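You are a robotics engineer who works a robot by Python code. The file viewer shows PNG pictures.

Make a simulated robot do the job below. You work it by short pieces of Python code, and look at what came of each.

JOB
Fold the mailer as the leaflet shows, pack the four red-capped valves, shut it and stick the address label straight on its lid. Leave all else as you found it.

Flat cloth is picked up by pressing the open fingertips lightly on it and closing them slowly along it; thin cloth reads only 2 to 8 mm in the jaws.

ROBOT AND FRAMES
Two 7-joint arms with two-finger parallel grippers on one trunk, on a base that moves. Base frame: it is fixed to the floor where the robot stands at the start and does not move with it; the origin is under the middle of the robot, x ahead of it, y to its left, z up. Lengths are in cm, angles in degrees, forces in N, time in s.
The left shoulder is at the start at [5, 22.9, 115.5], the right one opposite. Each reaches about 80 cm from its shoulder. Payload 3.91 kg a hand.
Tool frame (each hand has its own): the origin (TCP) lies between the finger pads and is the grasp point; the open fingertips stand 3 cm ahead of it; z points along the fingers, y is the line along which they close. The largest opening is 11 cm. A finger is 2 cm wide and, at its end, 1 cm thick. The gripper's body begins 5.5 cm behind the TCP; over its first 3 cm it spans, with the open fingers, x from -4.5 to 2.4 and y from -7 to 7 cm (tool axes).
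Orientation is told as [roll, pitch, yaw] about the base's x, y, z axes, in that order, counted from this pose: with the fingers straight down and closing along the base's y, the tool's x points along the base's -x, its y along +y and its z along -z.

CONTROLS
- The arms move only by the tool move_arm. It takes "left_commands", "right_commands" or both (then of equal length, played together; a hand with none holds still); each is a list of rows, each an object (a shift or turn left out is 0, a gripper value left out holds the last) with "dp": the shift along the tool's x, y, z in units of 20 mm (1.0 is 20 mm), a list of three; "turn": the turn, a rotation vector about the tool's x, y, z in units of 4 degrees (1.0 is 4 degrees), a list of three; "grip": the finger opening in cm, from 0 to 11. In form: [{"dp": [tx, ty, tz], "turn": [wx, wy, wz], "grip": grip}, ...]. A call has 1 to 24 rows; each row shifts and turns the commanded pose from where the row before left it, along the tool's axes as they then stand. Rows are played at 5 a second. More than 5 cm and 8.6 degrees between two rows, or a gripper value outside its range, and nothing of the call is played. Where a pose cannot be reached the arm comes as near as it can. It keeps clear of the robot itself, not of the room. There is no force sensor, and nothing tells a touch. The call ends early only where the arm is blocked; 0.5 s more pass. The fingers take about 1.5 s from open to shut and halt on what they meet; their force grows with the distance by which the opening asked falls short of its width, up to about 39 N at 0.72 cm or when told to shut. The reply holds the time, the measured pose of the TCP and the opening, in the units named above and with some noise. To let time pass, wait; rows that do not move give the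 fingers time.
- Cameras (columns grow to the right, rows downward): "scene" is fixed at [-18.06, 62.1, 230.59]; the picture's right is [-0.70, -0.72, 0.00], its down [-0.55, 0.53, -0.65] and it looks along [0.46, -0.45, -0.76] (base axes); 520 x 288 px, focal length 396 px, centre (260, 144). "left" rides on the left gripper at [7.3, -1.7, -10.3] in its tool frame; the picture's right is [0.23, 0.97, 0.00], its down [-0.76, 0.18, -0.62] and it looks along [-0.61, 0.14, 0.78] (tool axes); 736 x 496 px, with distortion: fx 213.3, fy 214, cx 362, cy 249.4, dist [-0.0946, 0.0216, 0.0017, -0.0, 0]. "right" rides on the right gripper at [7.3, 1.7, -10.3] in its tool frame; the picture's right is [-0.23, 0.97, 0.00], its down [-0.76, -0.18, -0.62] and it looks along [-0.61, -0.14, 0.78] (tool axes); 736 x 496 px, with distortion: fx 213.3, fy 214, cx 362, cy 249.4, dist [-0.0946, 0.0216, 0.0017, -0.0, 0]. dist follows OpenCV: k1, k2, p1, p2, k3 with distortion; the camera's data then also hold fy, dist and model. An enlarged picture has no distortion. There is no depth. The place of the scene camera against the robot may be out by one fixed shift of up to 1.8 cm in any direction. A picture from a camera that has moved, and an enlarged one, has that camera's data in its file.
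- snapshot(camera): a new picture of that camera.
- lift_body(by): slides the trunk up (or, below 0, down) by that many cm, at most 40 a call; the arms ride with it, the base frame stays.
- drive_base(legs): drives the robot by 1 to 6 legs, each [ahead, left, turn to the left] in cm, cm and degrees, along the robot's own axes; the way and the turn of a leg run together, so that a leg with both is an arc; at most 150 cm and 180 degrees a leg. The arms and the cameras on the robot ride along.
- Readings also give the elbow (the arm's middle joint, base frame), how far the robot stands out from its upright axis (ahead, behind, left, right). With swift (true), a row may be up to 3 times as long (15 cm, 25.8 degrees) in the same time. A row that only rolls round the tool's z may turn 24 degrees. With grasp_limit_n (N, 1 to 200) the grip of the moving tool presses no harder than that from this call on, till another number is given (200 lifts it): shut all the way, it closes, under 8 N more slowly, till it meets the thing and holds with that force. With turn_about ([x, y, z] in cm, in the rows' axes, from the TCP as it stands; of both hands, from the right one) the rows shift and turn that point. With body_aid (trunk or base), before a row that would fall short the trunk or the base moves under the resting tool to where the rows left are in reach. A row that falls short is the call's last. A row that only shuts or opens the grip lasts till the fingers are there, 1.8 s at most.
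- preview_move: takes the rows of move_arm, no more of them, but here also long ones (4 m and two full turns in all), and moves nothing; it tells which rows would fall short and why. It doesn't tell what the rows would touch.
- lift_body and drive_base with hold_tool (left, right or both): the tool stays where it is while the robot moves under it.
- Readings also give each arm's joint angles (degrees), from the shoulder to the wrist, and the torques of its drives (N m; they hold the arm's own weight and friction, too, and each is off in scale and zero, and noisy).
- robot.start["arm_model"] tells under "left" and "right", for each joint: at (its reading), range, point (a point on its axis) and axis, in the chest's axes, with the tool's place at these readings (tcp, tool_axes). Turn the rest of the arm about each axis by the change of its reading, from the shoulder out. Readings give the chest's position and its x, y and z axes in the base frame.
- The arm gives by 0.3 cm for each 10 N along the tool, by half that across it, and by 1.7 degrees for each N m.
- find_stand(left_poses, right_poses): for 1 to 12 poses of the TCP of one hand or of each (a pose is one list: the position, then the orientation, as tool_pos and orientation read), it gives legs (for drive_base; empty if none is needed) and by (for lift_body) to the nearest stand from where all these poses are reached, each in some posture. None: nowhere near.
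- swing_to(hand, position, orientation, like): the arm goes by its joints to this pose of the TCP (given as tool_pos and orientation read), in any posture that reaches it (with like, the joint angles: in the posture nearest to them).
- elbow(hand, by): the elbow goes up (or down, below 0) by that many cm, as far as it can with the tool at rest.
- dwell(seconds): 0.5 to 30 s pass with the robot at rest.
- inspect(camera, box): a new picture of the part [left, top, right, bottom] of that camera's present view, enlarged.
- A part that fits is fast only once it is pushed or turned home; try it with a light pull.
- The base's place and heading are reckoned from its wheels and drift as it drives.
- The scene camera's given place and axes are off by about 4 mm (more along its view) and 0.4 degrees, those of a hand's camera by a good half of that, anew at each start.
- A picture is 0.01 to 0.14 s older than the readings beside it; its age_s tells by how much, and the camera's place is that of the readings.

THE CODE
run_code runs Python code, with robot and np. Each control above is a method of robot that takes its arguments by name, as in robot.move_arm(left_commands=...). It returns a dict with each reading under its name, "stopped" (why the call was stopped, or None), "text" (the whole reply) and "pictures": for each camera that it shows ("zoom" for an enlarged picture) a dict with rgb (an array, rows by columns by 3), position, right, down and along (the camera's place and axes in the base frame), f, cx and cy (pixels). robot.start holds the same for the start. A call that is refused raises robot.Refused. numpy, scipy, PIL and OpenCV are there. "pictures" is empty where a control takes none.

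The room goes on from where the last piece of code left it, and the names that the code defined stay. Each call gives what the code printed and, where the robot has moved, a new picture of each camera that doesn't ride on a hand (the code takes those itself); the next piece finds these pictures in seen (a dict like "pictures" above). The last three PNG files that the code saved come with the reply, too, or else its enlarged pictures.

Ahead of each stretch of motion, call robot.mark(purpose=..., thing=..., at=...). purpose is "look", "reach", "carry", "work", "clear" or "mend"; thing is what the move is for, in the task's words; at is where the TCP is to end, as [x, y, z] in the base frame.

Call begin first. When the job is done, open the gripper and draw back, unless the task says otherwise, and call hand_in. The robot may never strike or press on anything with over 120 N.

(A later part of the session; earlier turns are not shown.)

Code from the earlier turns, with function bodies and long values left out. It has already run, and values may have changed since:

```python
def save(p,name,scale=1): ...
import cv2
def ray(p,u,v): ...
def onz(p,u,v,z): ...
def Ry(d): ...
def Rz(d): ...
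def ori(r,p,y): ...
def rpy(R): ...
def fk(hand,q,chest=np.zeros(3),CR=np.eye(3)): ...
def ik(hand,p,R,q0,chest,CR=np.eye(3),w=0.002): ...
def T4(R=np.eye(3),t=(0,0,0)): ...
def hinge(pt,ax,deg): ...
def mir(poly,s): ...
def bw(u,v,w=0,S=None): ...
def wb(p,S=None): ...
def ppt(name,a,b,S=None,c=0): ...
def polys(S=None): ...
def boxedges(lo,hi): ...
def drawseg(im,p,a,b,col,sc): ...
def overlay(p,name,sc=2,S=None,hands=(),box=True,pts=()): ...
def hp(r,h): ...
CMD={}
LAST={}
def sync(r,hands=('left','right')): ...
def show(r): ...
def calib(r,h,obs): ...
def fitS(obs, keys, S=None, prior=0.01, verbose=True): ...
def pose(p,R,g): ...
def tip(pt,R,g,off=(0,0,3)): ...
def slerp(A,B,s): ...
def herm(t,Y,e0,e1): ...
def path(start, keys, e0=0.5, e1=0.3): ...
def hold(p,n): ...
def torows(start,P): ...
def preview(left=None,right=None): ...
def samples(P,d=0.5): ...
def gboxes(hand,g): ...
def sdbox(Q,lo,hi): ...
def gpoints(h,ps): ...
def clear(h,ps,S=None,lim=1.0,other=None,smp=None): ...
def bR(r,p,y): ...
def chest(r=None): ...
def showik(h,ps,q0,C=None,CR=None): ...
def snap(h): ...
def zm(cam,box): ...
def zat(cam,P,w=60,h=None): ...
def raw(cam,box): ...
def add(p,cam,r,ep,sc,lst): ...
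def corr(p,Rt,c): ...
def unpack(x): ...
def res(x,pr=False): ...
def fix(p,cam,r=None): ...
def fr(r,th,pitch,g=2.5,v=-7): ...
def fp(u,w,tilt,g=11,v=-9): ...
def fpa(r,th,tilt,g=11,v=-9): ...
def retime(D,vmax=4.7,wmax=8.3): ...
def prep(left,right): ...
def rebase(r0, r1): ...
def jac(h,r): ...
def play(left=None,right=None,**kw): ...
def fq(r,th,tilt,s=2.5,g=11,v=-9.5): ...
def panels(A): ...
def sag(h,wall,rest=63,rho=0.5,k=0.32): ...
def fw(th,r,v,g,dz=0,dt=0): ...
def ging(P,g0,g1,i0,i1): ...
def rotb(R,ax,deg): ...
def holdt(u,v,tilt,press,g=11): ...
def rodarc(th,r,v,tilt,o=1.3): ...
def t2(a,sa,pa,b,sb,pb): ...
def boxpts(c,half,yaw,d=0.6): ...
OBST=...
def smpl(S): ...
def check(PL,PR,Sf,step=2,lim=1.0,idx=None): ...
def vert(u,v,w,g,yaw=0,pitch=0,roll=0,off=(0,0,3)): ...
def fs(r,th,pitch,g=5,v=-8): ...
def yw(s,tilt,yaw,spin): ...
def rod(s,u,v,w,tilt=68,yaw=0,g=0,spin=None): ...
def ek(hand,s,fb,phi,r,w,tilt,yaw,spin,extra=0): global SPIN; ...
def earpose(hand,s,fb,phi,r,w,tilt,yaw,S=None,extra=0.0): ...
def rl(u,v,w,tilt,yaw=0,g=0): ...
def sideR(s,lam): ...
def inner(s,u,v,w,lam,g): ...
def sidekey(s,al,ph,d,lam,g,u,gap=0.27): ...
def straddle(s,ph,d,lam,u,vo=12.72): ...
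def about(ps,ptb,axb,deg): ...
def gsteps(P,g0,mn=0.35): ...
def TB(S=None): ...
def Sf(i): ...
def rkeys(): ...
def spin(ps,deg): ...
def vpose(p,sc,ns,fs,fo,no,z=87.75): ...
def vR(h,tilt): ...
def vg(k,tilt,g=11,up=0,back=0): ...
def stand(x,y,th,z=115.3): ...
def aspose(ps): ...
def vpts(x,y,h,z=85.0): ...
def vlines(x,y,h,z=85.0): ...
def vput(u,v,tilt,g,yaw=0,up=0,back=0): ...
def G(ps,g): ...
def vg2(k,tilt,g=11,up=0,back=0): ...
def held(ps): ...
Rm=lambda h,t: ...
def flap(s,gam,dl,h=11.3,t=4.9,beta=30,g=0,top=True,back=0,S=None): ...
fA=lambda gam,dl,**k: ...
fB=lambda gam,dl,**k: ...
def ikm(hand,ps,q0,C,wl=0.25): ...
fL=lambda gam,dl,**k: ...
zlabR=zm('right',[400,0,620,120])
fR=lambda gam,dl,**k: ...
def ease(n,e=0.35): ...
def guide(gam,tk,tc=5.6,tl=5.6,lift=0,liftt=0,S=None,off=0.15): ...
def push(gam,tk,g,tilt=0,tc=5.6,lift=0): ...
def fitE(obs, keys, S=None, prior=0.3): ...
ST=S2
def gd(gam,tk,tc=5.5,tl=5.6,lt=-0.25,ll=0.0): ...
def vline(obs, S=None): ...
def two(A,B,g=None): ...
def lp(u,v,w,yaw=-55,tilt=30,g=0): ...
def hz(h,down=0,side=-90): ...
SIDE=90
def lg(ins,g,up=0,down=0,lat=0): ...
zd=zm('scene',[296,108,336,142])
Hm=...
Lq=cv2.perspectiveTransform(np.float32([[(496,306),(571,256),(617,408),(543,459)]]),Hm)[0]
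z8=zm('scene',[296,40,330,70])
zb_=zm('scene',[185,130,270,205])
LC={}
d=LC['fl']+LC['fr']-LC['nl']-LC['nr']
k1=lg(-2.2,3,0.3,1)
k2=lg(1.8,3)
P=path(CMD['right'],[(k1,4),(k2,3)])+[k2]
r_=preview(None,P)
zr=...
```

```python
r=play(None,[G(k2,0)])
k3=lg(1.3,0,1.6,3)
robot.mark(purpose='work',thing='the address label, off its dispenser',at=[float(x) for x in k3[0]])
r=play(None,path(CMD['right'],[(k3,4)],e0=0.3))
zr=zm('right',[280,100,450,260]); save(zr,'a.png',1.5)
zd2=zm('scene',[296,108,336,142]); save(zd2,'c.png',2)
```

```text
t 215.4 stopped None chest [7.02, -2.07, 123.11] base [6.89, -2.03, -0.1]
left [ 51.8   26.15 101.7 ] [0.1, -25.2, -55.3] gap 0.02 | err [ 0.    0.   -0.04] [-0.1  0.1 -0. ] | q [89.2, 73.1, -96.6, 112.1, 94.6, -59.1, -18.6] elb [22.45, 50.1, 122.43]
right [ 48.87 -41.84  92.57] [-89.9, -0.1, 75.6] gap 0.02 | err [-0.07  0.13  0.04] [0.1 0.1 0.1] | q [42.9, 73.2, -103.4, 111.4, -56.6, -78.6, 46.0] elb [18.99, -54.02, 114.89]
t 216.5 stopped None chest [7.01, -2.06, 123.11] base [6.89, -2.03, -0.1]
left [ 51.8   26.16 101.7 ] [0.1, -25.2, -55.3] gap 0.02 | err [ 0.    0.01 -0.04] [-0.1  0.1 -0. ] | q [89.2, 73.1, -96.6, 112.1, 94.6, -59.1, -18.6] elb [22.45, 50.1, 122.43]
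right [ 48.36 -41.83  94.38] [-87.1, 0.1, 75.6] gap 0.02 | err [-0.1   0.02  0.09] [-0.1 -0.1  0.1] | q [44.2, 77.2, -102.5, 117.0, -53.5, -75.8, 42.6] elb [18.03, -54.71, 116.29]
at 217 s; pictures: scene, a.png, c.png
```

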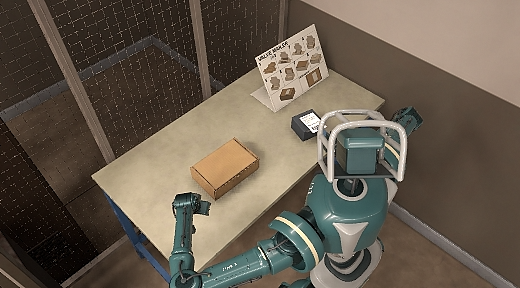

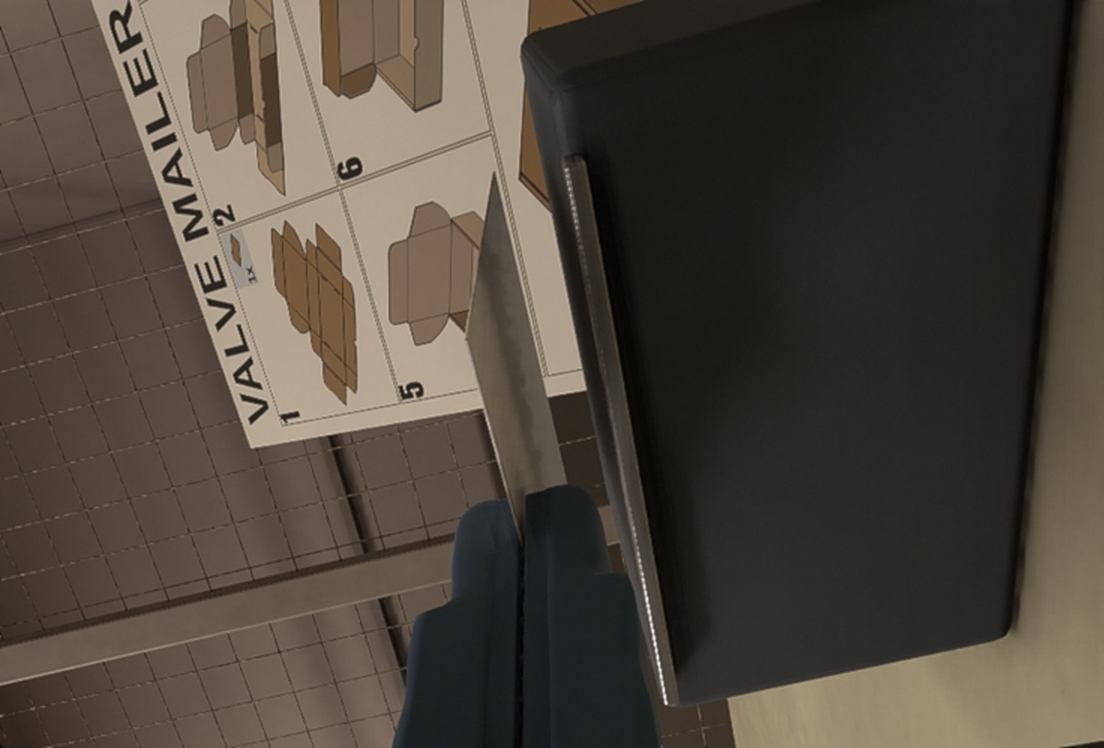

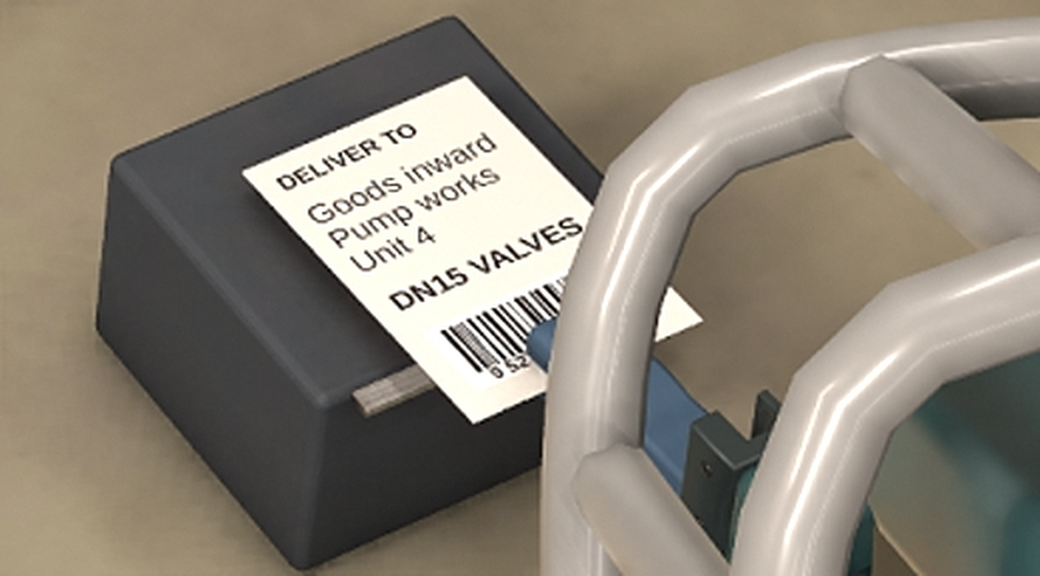

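```python
ST.update(lid=92.5,tuck=85.5)
UL,VL=0.1,-1.93
def putp(w,down=5,du=0,dv=0,dh=0,g=0): return tip(bw(UL-5.65+1.8+du,VL+dv,w),hz(ST['yaw']+dh,down,SIDE),g)
def lp(u,v,w,yaw=-45,tilt=20,g=0): return tip(bw(u,v,w),Rz(yaw)@Ry(-tilt)@ori(0,0,0),g)
hov=putp(11.0); r0=CMD['right']; l0=CMD['left']
PR=path(r0,[(tip([51.5,-37,97],hz(-13,3,SIDE),0),3),(tip([57.5,-14,98],hz(-5,4,SIDE),0),6),(hov,5)])
lh=lp(3.0,VL+7.5,15.5); PL=path(l0,[(lh,len(PR))])
check(PL,PR,ST,step=1,lim=2.0)
r_=preview(PL,PR)
if 'every row' in r_['text']:
    robot.mark(purpose='carry',thing='the address label to the lid',at=[float(x) for x in putp(8.9)[0]])
    r=play(PL,PR)
    zs=zm('scene',[195,135,265,195]); save(zs,'a.png',2)
    pl=snap('left'); overlay(pl,'b.png',1.5); pr=snap('right'); overlay(pr,'c.png',1.5)
```

```text
0 L  | R disp[f+:1.0]
preview(14): every row is in reach
t 219.8 stopped None chest [7.0, -2.01, 123.4] base [6.89, -2.03, -0.1]
left [ 68.84   7.38 103.63] [-0.2, -20.1, -45.1] gap 0.02 | err [0.01 0.04 0.03] [-0.2  0.1 -0.2] | q [90.2, 22.8, -94.0, 66.3, 92.6, -66.4, -1.9] elb [41.08, 30.88, 123.11]
right [59.82 -0.61 96.65] [-85.0, -0.2, 89.0] gap 0.02 | err [0.13 0.1  0.11] [ 0.2 -0.   0. ] | q [51.2, 12.2, -92.6, 91.4, -34.6, -83.5, 8.6] elb [36.0, -29.63, 104.03]
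at 220 s; pictures: scene, a.png, b.png, c.png
```

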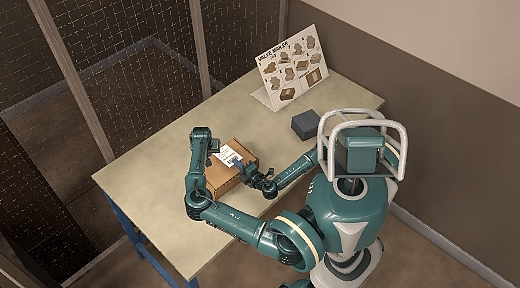

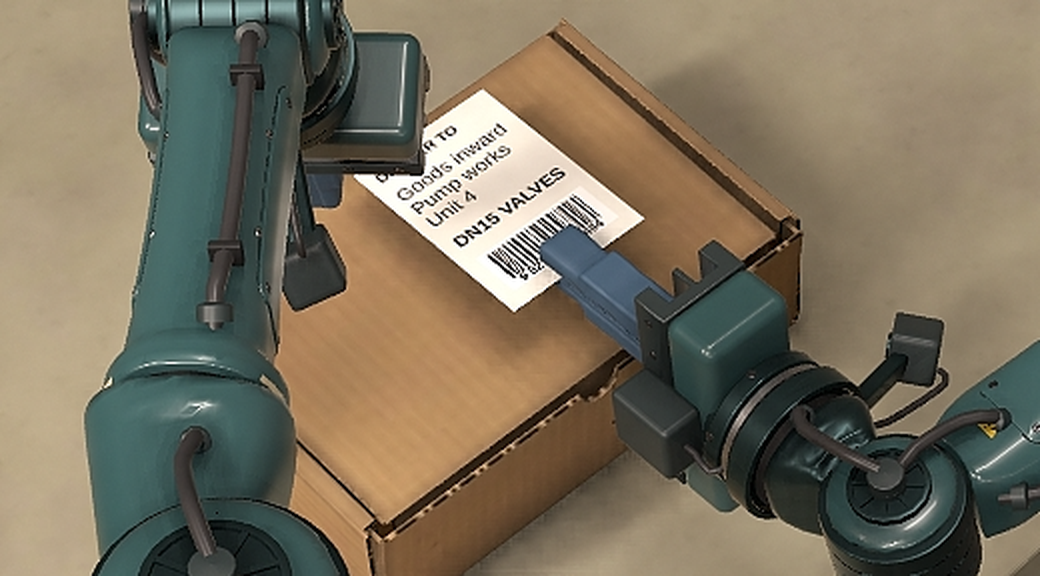

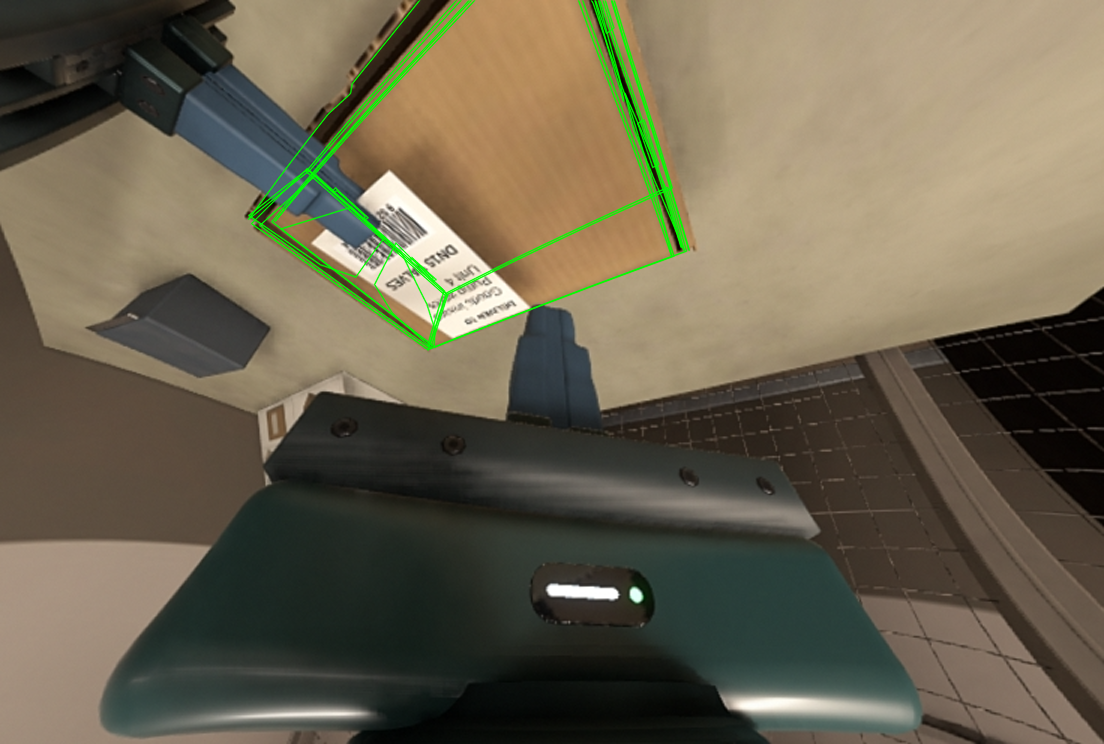

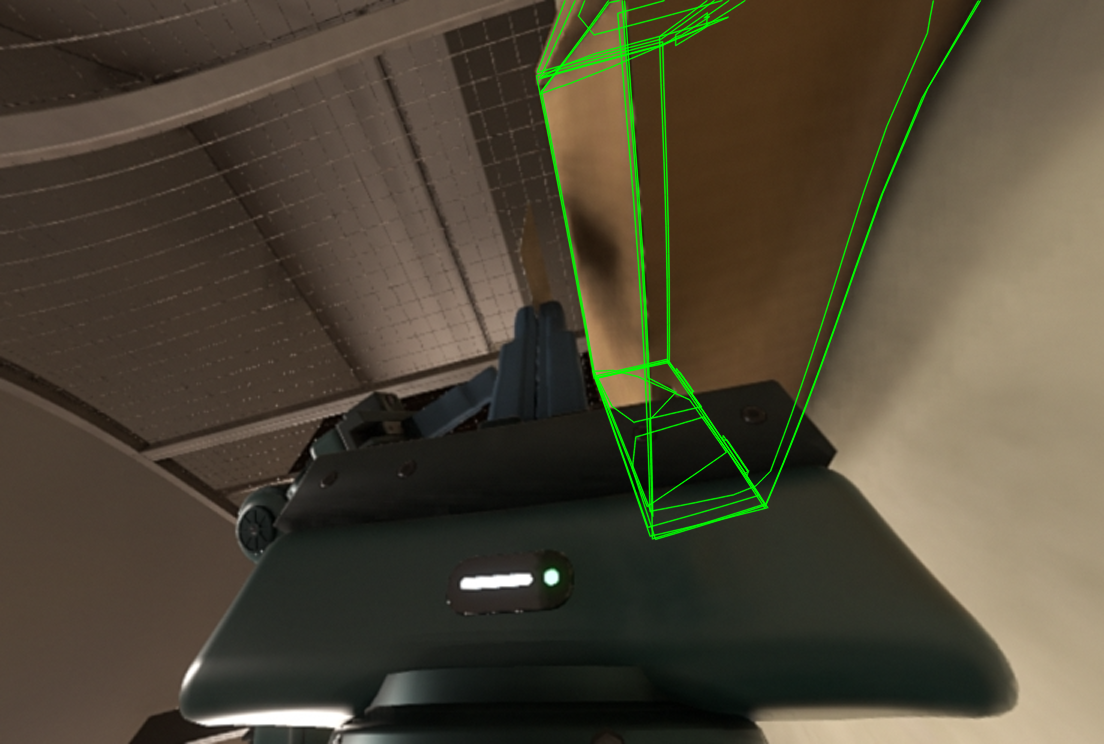

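```python
zl=zm('left',[150,90,480,250]); save(zl,'b.png',2)
zr=zm('right',[320,110,450,230]); save(zr,'c.png',1.5)
```

```text
at 220 s; pictures: b.png, c.png
```

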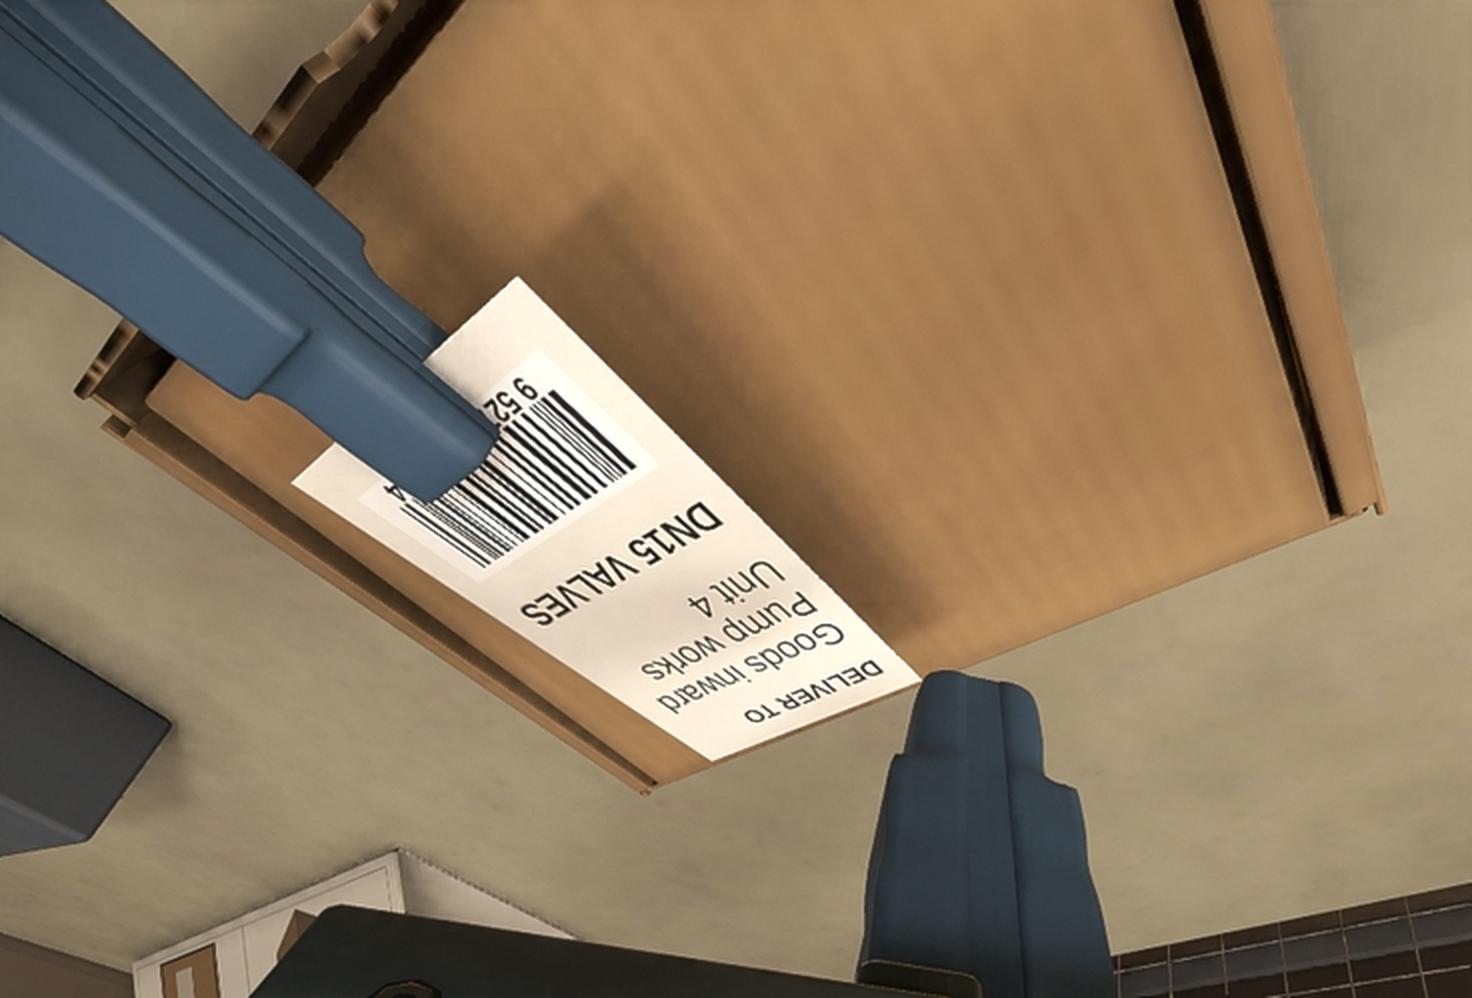

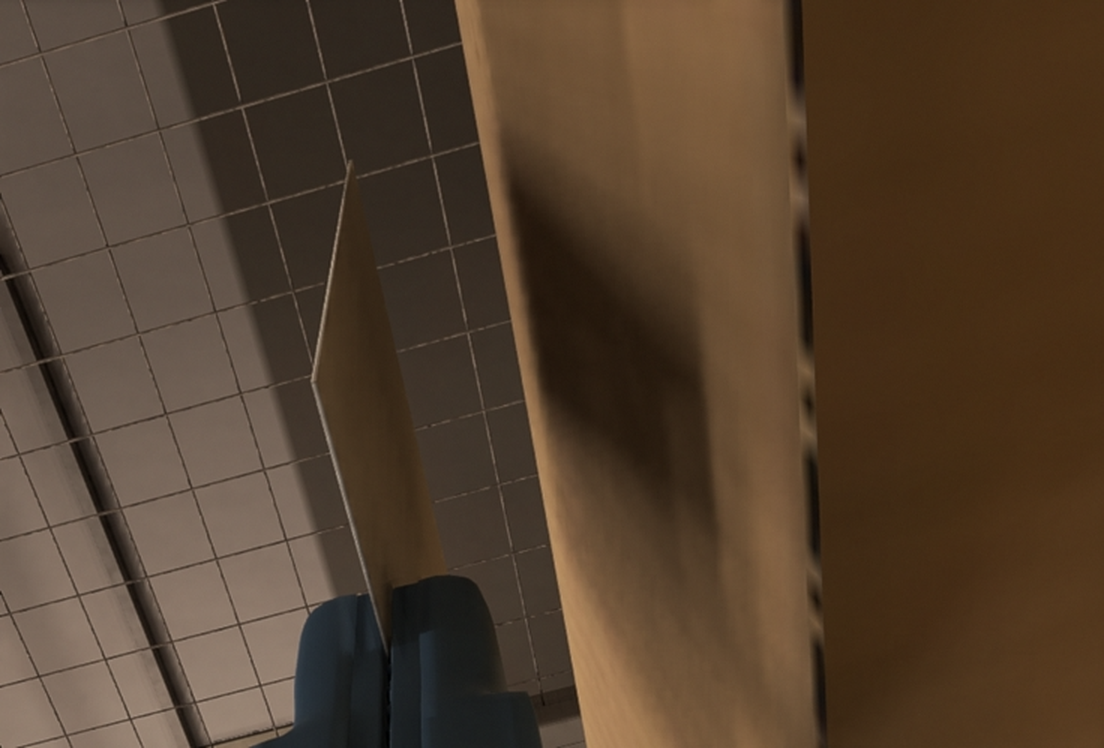

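```python
print('fr',t2(zl,2,(712,761),zr,1.5,(350,160)),t2(zl,2,(712,761),zs,2,(484,89)))
print('nr',t2(zl,2,(291,483),zr,1.5,(313,380)),t2(zl,2,(291,483),zs,2,(645,218)))
print('nl',t2(zl,2,(517,276),zs,2,(514,312)))
h=hp(LAST,'right'); n=h[2][:,1]
def onplane(p,sc,uv,p0,n):
    o,w=ray(p,uv[0]/sc,uv[1]/sc); return o+w*((p0-o)@n)/(w@n)
for nm,pic,lab,bx in (('left',zl,dict(nl=(517,276),nr=(291,483),fr=(712,761),fl=(922,681)),dict(BL=(1386,512),BR=(643,795),FR=(102,427))),
                      ('scene',zs,dict(nl=(514,312),nr=(645,218),fr=(484,89)),dict(BR=(563,19),FR=(801,219),FL=(366,531)))):
    L_={k:wb(onplane(pic,2,v,h[1],n)) for k,v in lab.items()}; B_={k:wb(onz(pic,v[0]/2,v[1]/2,85.28+7.78)) for k,v in bx.items()}
    print(nm,{k:v.round(2).tolist() for k,v in L_.items()},{k:v.round(2).tolist() for k,v in B_.items()})
    ang=lambda d:np.degrees(np.arctan2(d[1],d[0]))
    print('  label heading',ang(L_['fr']-L_['nr']).round(2),(ang(L_['nl']-L_['nr'])-90).round(2),'box',ang(B_['BR']-B_['FR']).round(2), (ang(B_['BL']-B_['BR'])-90 if 'BL' in B_ else ang(B_['FL']-B_['FR'])-90).round(2))
```

```text
fr (array([72.44, -4.77, 95.33]), [0.01, 0.01]) (array([72.65, -5.27, 94.87]), [0.14, 0.14])
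nr (array([61.08, -4.54, 96.34]), [0.05, 0.05]) (array([61.08, -4.88, 96.09]), [0.04, 0.04])
nl (array([61.26,  2.7 , 95.97]), [0.02, 0.02])
left {'nl': [-5.29, 1.96, 11.27], 'nr': [-5.29, -5.58, 11.24], 'fr': [5.92, -5.53, 10.26], 'fl': [5.95, 1.97, 10.28]} {'BL': [8.31, 12.81, 7.78], 'BR': [8.27, -12.34, 7.78], 'FR': [-8.04, -12.47, 7.78]}
  label heading 0.29 -0.0 box 0.48 -0.08
scene {'nl': [-5.58, 1.76, 11.29], 'nr': [-5.6, -5.82, 11.27], 'fr': [5.65, -5.91, 10.28]} {'BR': [8.12, -12.65, 7.78], 'FR': [-8.38, -12.65, 7.78], 'FL': [-7.96, 12.32, 7.78]}
  label heading -0.46 -0.13 box 0.01 -0.96
at 220 s; pictures: none, as the robot has not moved
```

```python
put=putp(8.78,6.3)
def press(u,v,d,yaw=-45,tilt=20):
    top=7.61+0.25-(8.2-u)*0.032; R=Rz(yaw)@Ry(-tilt)@ori(0,0,0)
    return tip(bw(u,v,top-d),R,0,off=(0.9,0,3))
p1=press(4.6,VL,0.12); p0=press(4.6,VL+0.5,-2.5)
PR=path(CMD['right'],[(put,4)]); PL=path(CMD['left'],[(p0,5),(p1,3)])
PR+=hold(put,len(PL)-len(PR)); check(PL,PR,ST,step=2,lim=0.6)
r_=preview(PL,PR)
if 'every row' in r_['text']:
    r=play(PL,PR)
    zs=zm('scene',[195,135,265,195]); save(zs,'a.png',2)
    pl=snap('left'); save(pl,'b.png',1.5); zr=zm('right',[300,100,450,230]); save(zr,'c.png',1.5)
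```

```text
2 L  | R front[F+:0.6]
4 L  | R front[F+:0.2] lid[F+:0.5 f+:0.5] tuck[F+:0.4]
6 L  | R front[F+:0.2] lid[F+:0.5 f+:0.5] tuck[F+:0.4]
7 L lid[f+:0.1 f-:0.1] | R front[F+:0.2] lid[F+:0.5 f+:0.5] tuck[F+:0.4]
preview(8): every row is in reach
t 221.7 stopped None chest [6.93, -1.98, 123.64] base [6.88, -2.02, -0.1]
left [70.98 -0.61 96.34] [-0.1, -20.2, -45.1] gap 0.02 | err [0.08 0.17 0.31] [-0.2 -0.1 -0.1] | q [82.1, 4.8, -94.9, 44.9, 90.3, -60.5, -5.4] elb [42.79, 21.44, 119.5]
right [59.66 -0.74 94.42] [-83.8, 0.0, 89.1] gap 0.02 | err [-0.04 -0.03  0.03] [-0.  -0.1  0.1] | q [50.3, 11.5, -94.4, 88.1, -34.6, -82.4, 11.3] elb [35.71, -29.04, 103.87]
at 222 s; pictures: scene, a.png, b.png, c.png
```

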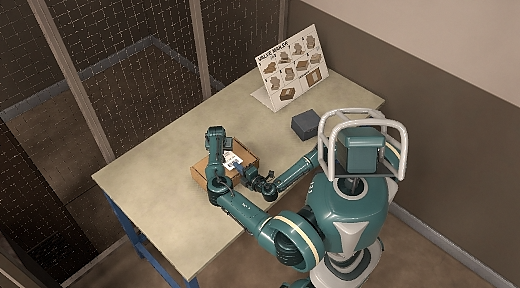

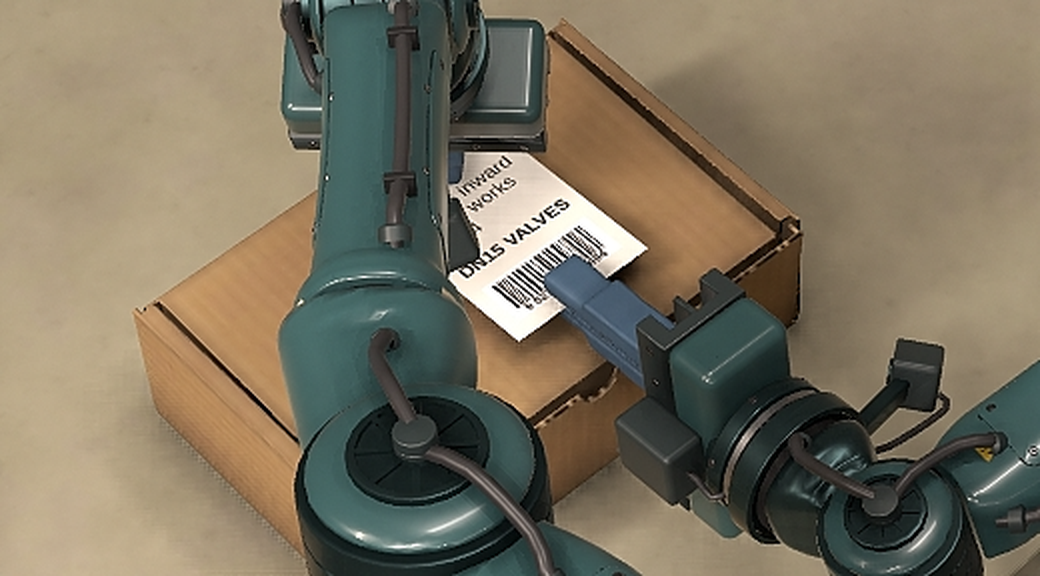

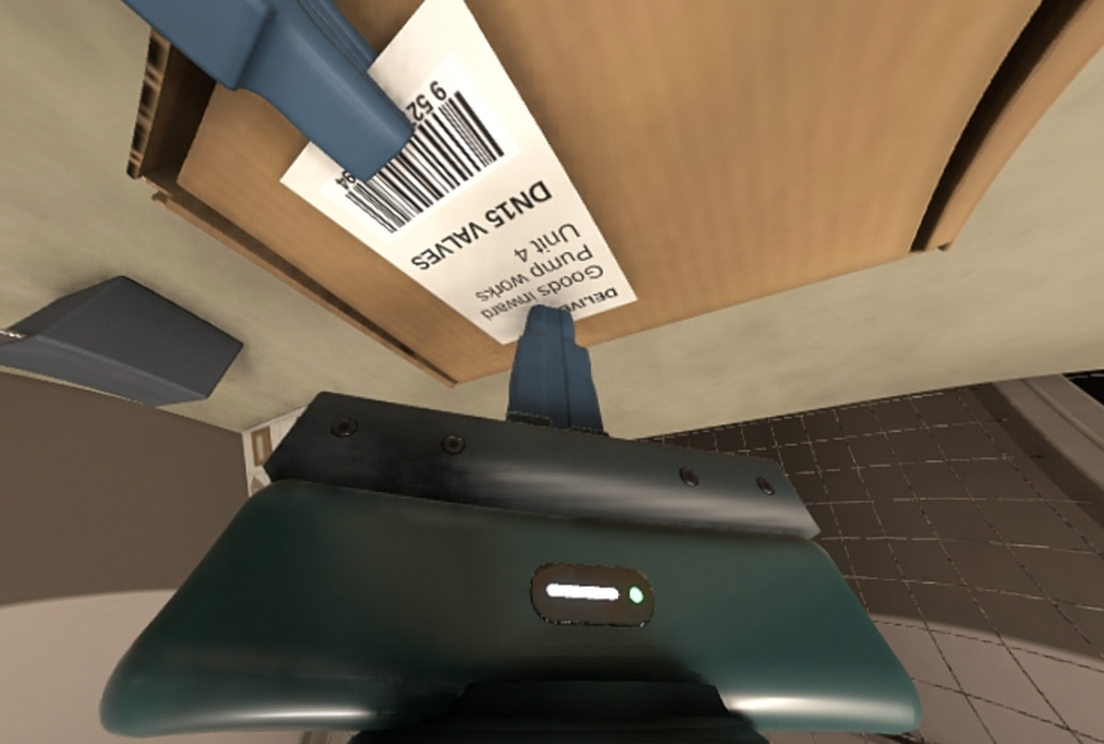

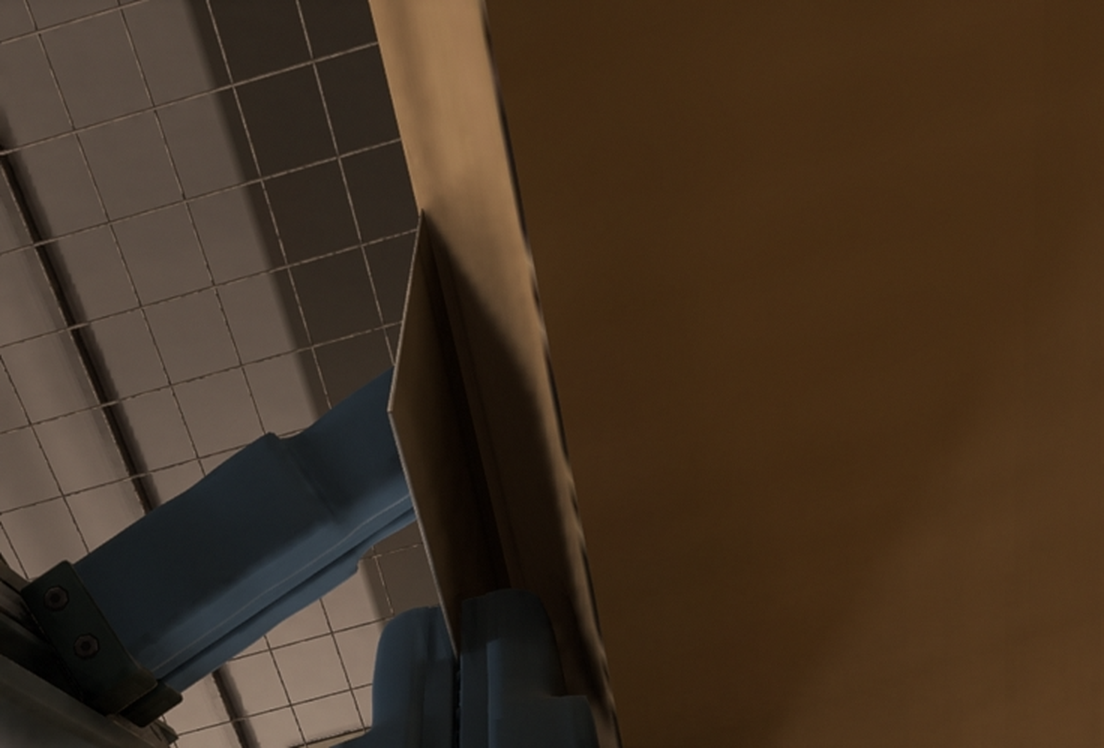

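```python
r0=CMD['right']; o1=pose(r0[0]+[0,0,0.45],r0[1],0.9); o2=pose(o1[0]-r0[1][:,2]*3.2,r0[1],0.9)
rest=tip([49,-14,100],hz(3,10,SIDE),5)
PR=hold(o1,2)+path(o1,[(o2,4),(rest,6)],e0=0.3)
check(None,PR,ST,step=1,lim=0.6)
r_=preview(None,PR)
if 'every row' in r_['text']:
    robot.mark(purpose='clear',thing='the address label',at=[float(x) for x in rest[0]])
    r=play(None,PR)
    zs=zm('scene',[195,135,265,195]); save(zs,'a.png',2)
    pl=snap('left'); save(pl,'b.png',1.5); zr=zat('right',bw(0,VL,7.7),60); save(zr,'c.png',1.5)
```

```text
0 L lid[f+:0.1 f-:0.1] | R front[F+:0.2] lid[F+:0.5 f+:0.5] tuck[F+:0.4]
1 L lid[f+:0.1 f-:0.1] | R front[F+:0.2] lid[F+:0.5 f+:0.5] tuck[F+:0.4]
2 L lid[f+:0.1 f-:0.1] | R front[F+:0.2] lid[f+:0.6]
3 L lid[f+:0.1 f-:0.1] | R front[F+:0.3]
4 L lid[f+:0.1 f-:0.1] | R 
5 L lid[f+:0.1 f-:0.1] | R 
6 L lid[f+:0.1 f-:0.1] | R front[f+:0.2]
7 L lid[f+:0.1 f-:0.1] | R 
8 L lid[f+:0.1 f-:0.1] | R 
9 L lid[f+:0.1 f-:0.1] | R 
10 L lid[f+:0.1 f-:0.1] | R 
11 L lid[f+:0.1 f-:0.1] | R 
preview(12): every row is in reach
t 224.5 stopped None chest [6.92, -2.0, 123.63] base [6.89, -2.03, -0.1]
left [71.08 -0.69 96.21] [-0.2, -20.0, -45.0] gap 0.02 | err [0.18 0.09 0.18] [-0.1  0.1 -0.1] | q [81.9, 4.7, -94.9, 44.7, 90.3, -60.3, -5.4] elb [42.41, 21.72, 119.22]
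right [ 45.98 -14.23 100.52] [-79.9, 0.0, 92.9] gap 5.0 | err [-0.07 -0.08 -0.  ] [-0.   0.1 -0.1] | q [47.6, 43.8, -100.0, 135.4, -39.4, -92.7, 4.4] elb [29.31, -44.89, 107.49]
at 224 s; pictures: scene, a.png, b.png, c.png
```

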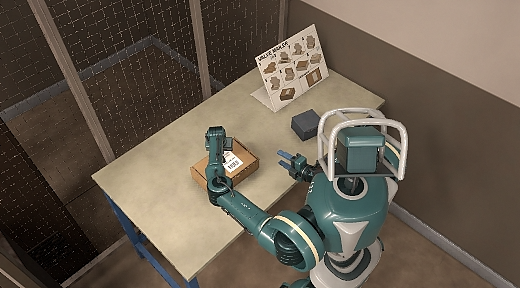

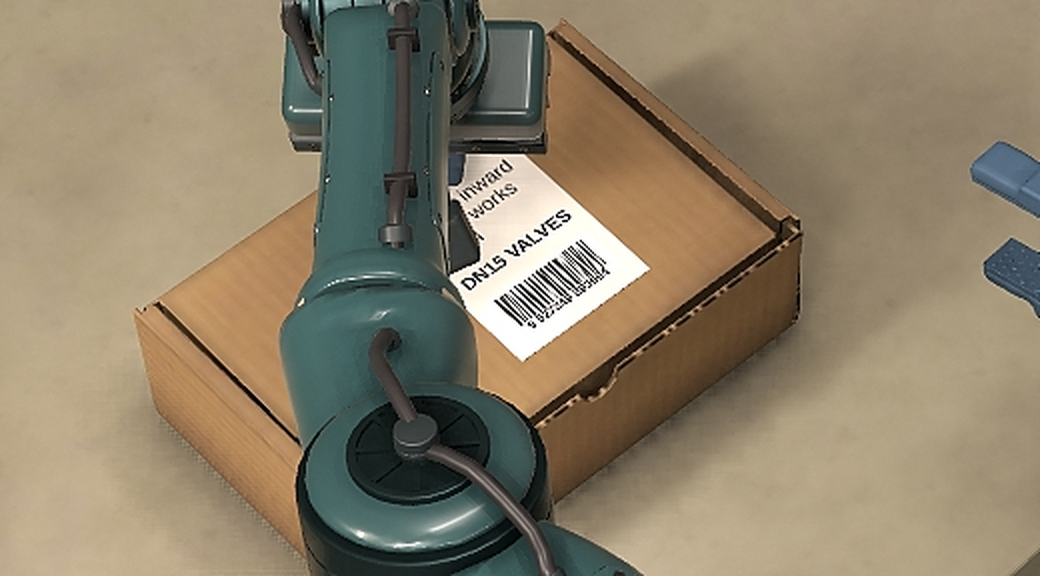

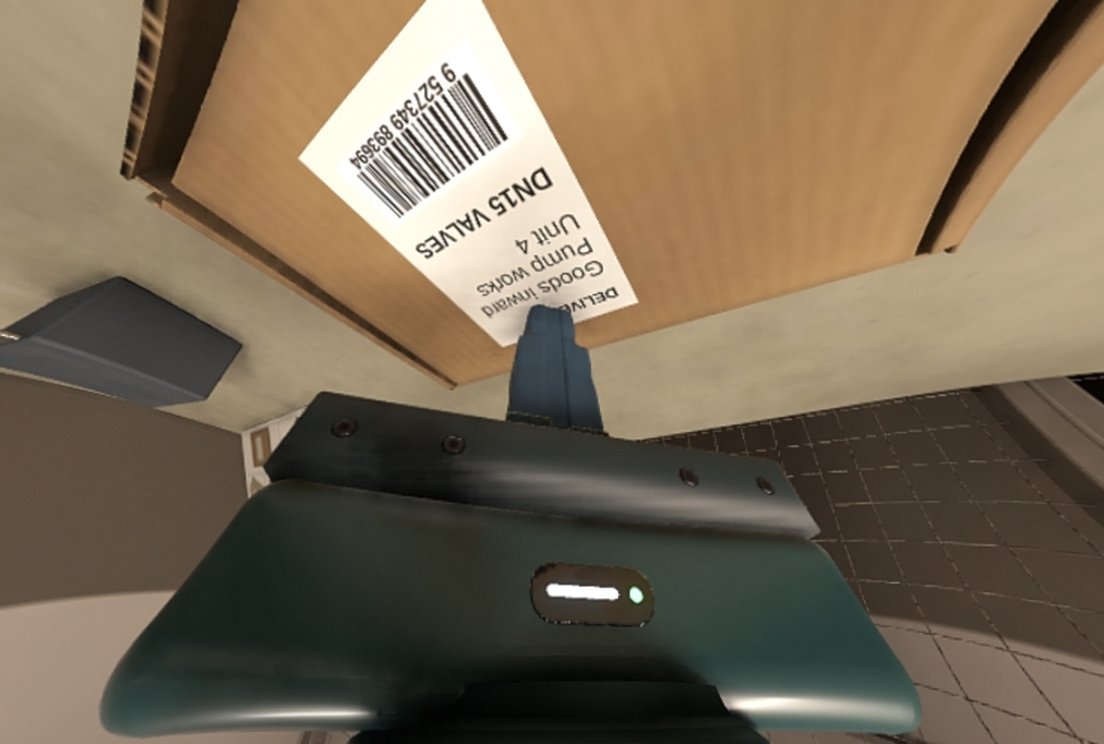

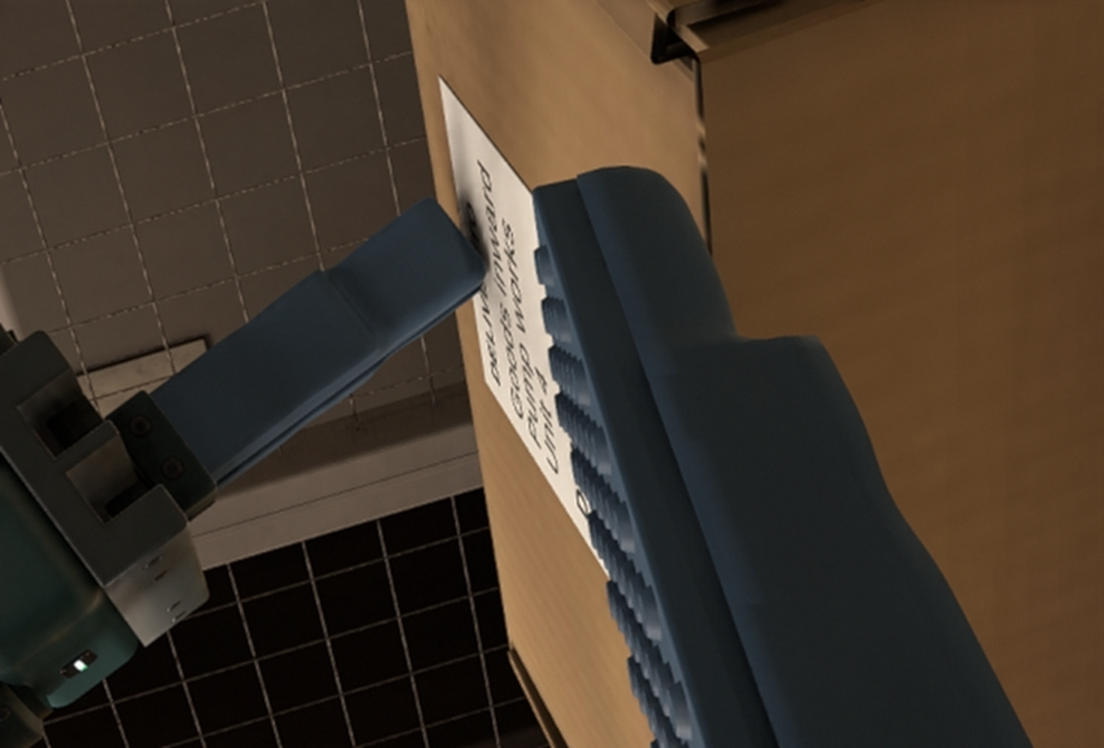

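```python
a=press(4.6,VL,0.28); b=press(0.1,VL,0.35,yaw=-23); c=press(-4.3,VL,0.4,yaw=-1)
PL=hold(a,3)
PL+=path(a,[(press(2.4,VL,-1.3,yaw=-34),2),(b,2)])+hold(b,3)
PL+=path(b,[(press(-2.1,VL,-1.3,yaw=-12),2),(c,2)])+hold(c,2)
check(PL,None,ST,step=3,lim=1.0)
r_=preview(PL)
if 'every row' in r_['text']:
    robot.mark(purpose='work',thing='the address label, pressed on',at=[float(x) for x in c[0]])
    r=play(PL)
    zs=zm('scene',[195,135,265,195]); save(zs,'a.png',2)
    pl=snap('left'); save(pl,'b.png',1.5); zr=zat('right',bw(0,VL,7.7),60); save(zr,'c.png',1.5)
```

```text
0 L lid[f-:-0.0 f+:-0.0] | R 
3 L lid[f+:0.8 f-:0.8] | R 
6 L lid[f+:-0.1 f-:-0.0] | R 
9 L lid[f+:-0.1 f-:-0.0] | R 
12 L lid[f-:0.7 f+:0.7] | R 
15 L lid[f-:-0.1 f+:-0.1] | R 
preview(16): every row is in reach
t 227.8 stopped None chest [6.94, -2.03, 123.8] base [6.89, -2.03, -0.1]
left [62.11 -0.7  95.96] [-0.1, -20.3, -0.8] gap 0.02 | err [0.16 0.05 0.49] [-0.1 -0.3  0.2] | q [86.9, 11.6, -104.5, 78.6, 69.9, -67.5, 73.1] elb [42.56, 25.26, 121.89]
right [ 45.98 -14.26 100.51] [-80.0, 0.0, 92.9] gap 5.0 | err [-0.07 -0.11 -0.01] [-0.   0.  -0.1] | q [48.5, 43.6, -101.3, 135.0, -39.4, -93.1, 5.3] elb [29.59, -44.46, 107.61]
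at 228 s; pictures: scene, a.png, b.png, c.png
```

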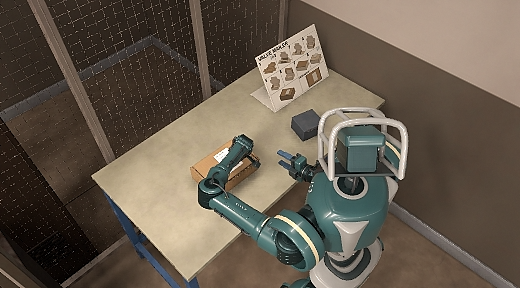

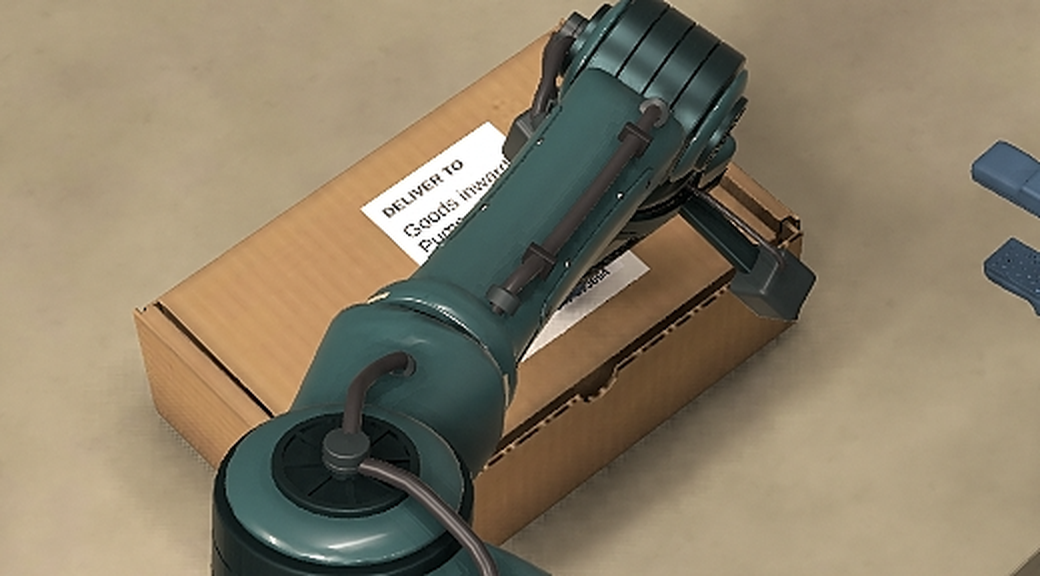

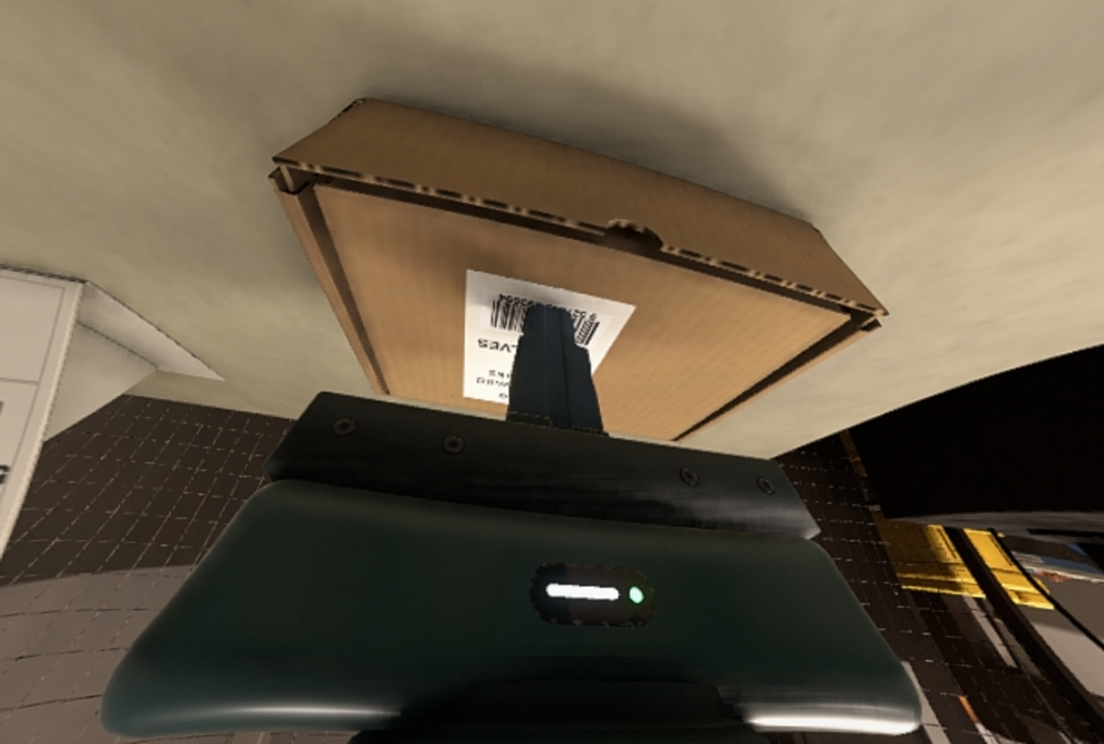

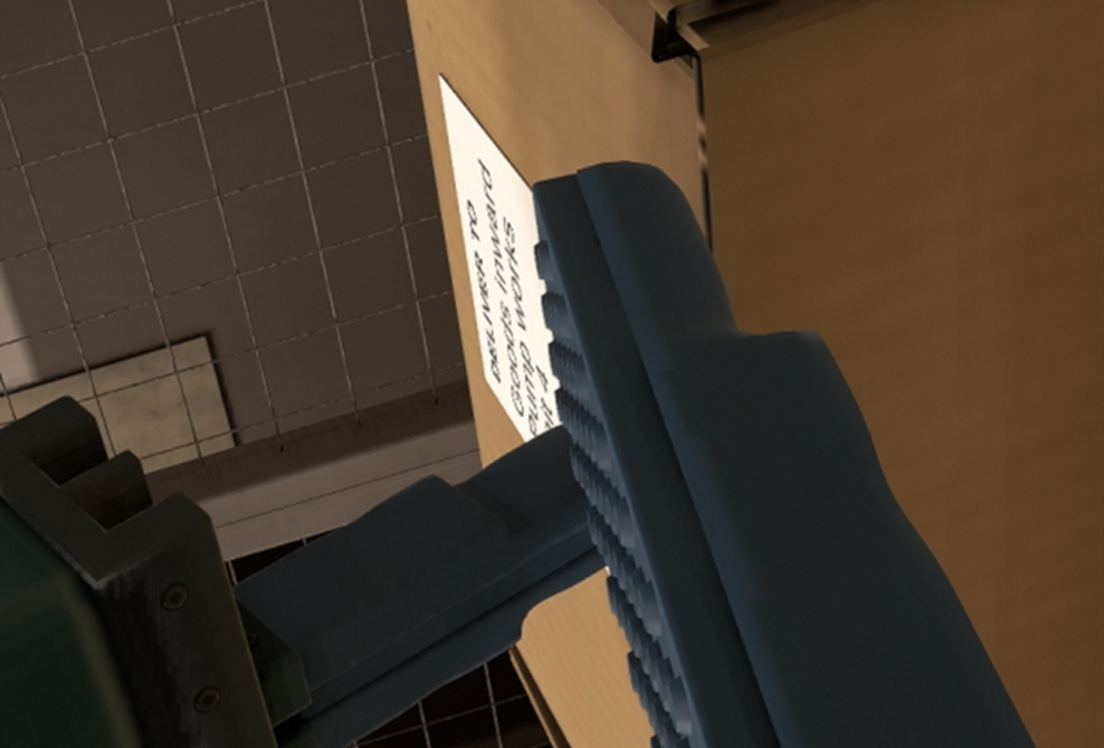

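```python
def pw(u,d,g): return G(press(u,VL,d,yaw=ST['yaw']),g)
PL=[pw(-4.4,0.2,4.6),pw(-4.6,0.17,4.6),pw(-4.6,0.17,4.6),pw(-4.6,0.17,4.6)]+path(pw(-4.6,0.17,4.6),[(pw(-2.8,0.17,4.6),3)])
r=play(PL)
zs2=zm('scene',[195,135,265,195]); save(zs2,'a.png',2)
pl=snap('left'); save(pl,'b.png',1.5)
```

```text
t 229.4 stopped None chest [6.92, -2.03, 123.79] base [6.89, -2.03, -0.1]
left [63.39 -0.73 96.02] [0.0, -19.9, -0.8] gap 4.56 | err [-0.06  0.05  0.28] [0.  0.1 0.2] | q [86.3, 10.3, -103.6, 74.4, 71.1, -67.4, 69.8] elb [42.74, 24.28, 121.35]
right [ 45.97 -14.27 100.53] [-80.0, 0.0, 92.9] gap 5.0 | err [-0.08 -0.12  0.01] [-0.   0.  -0.1] | q [48.5, 43.6, -101.3, 135.1, -39.4, -93.2, 5.3] elb [29.59, -44.46, 107.61]
at 229 s; pictures: scene, a.png, b.png
```

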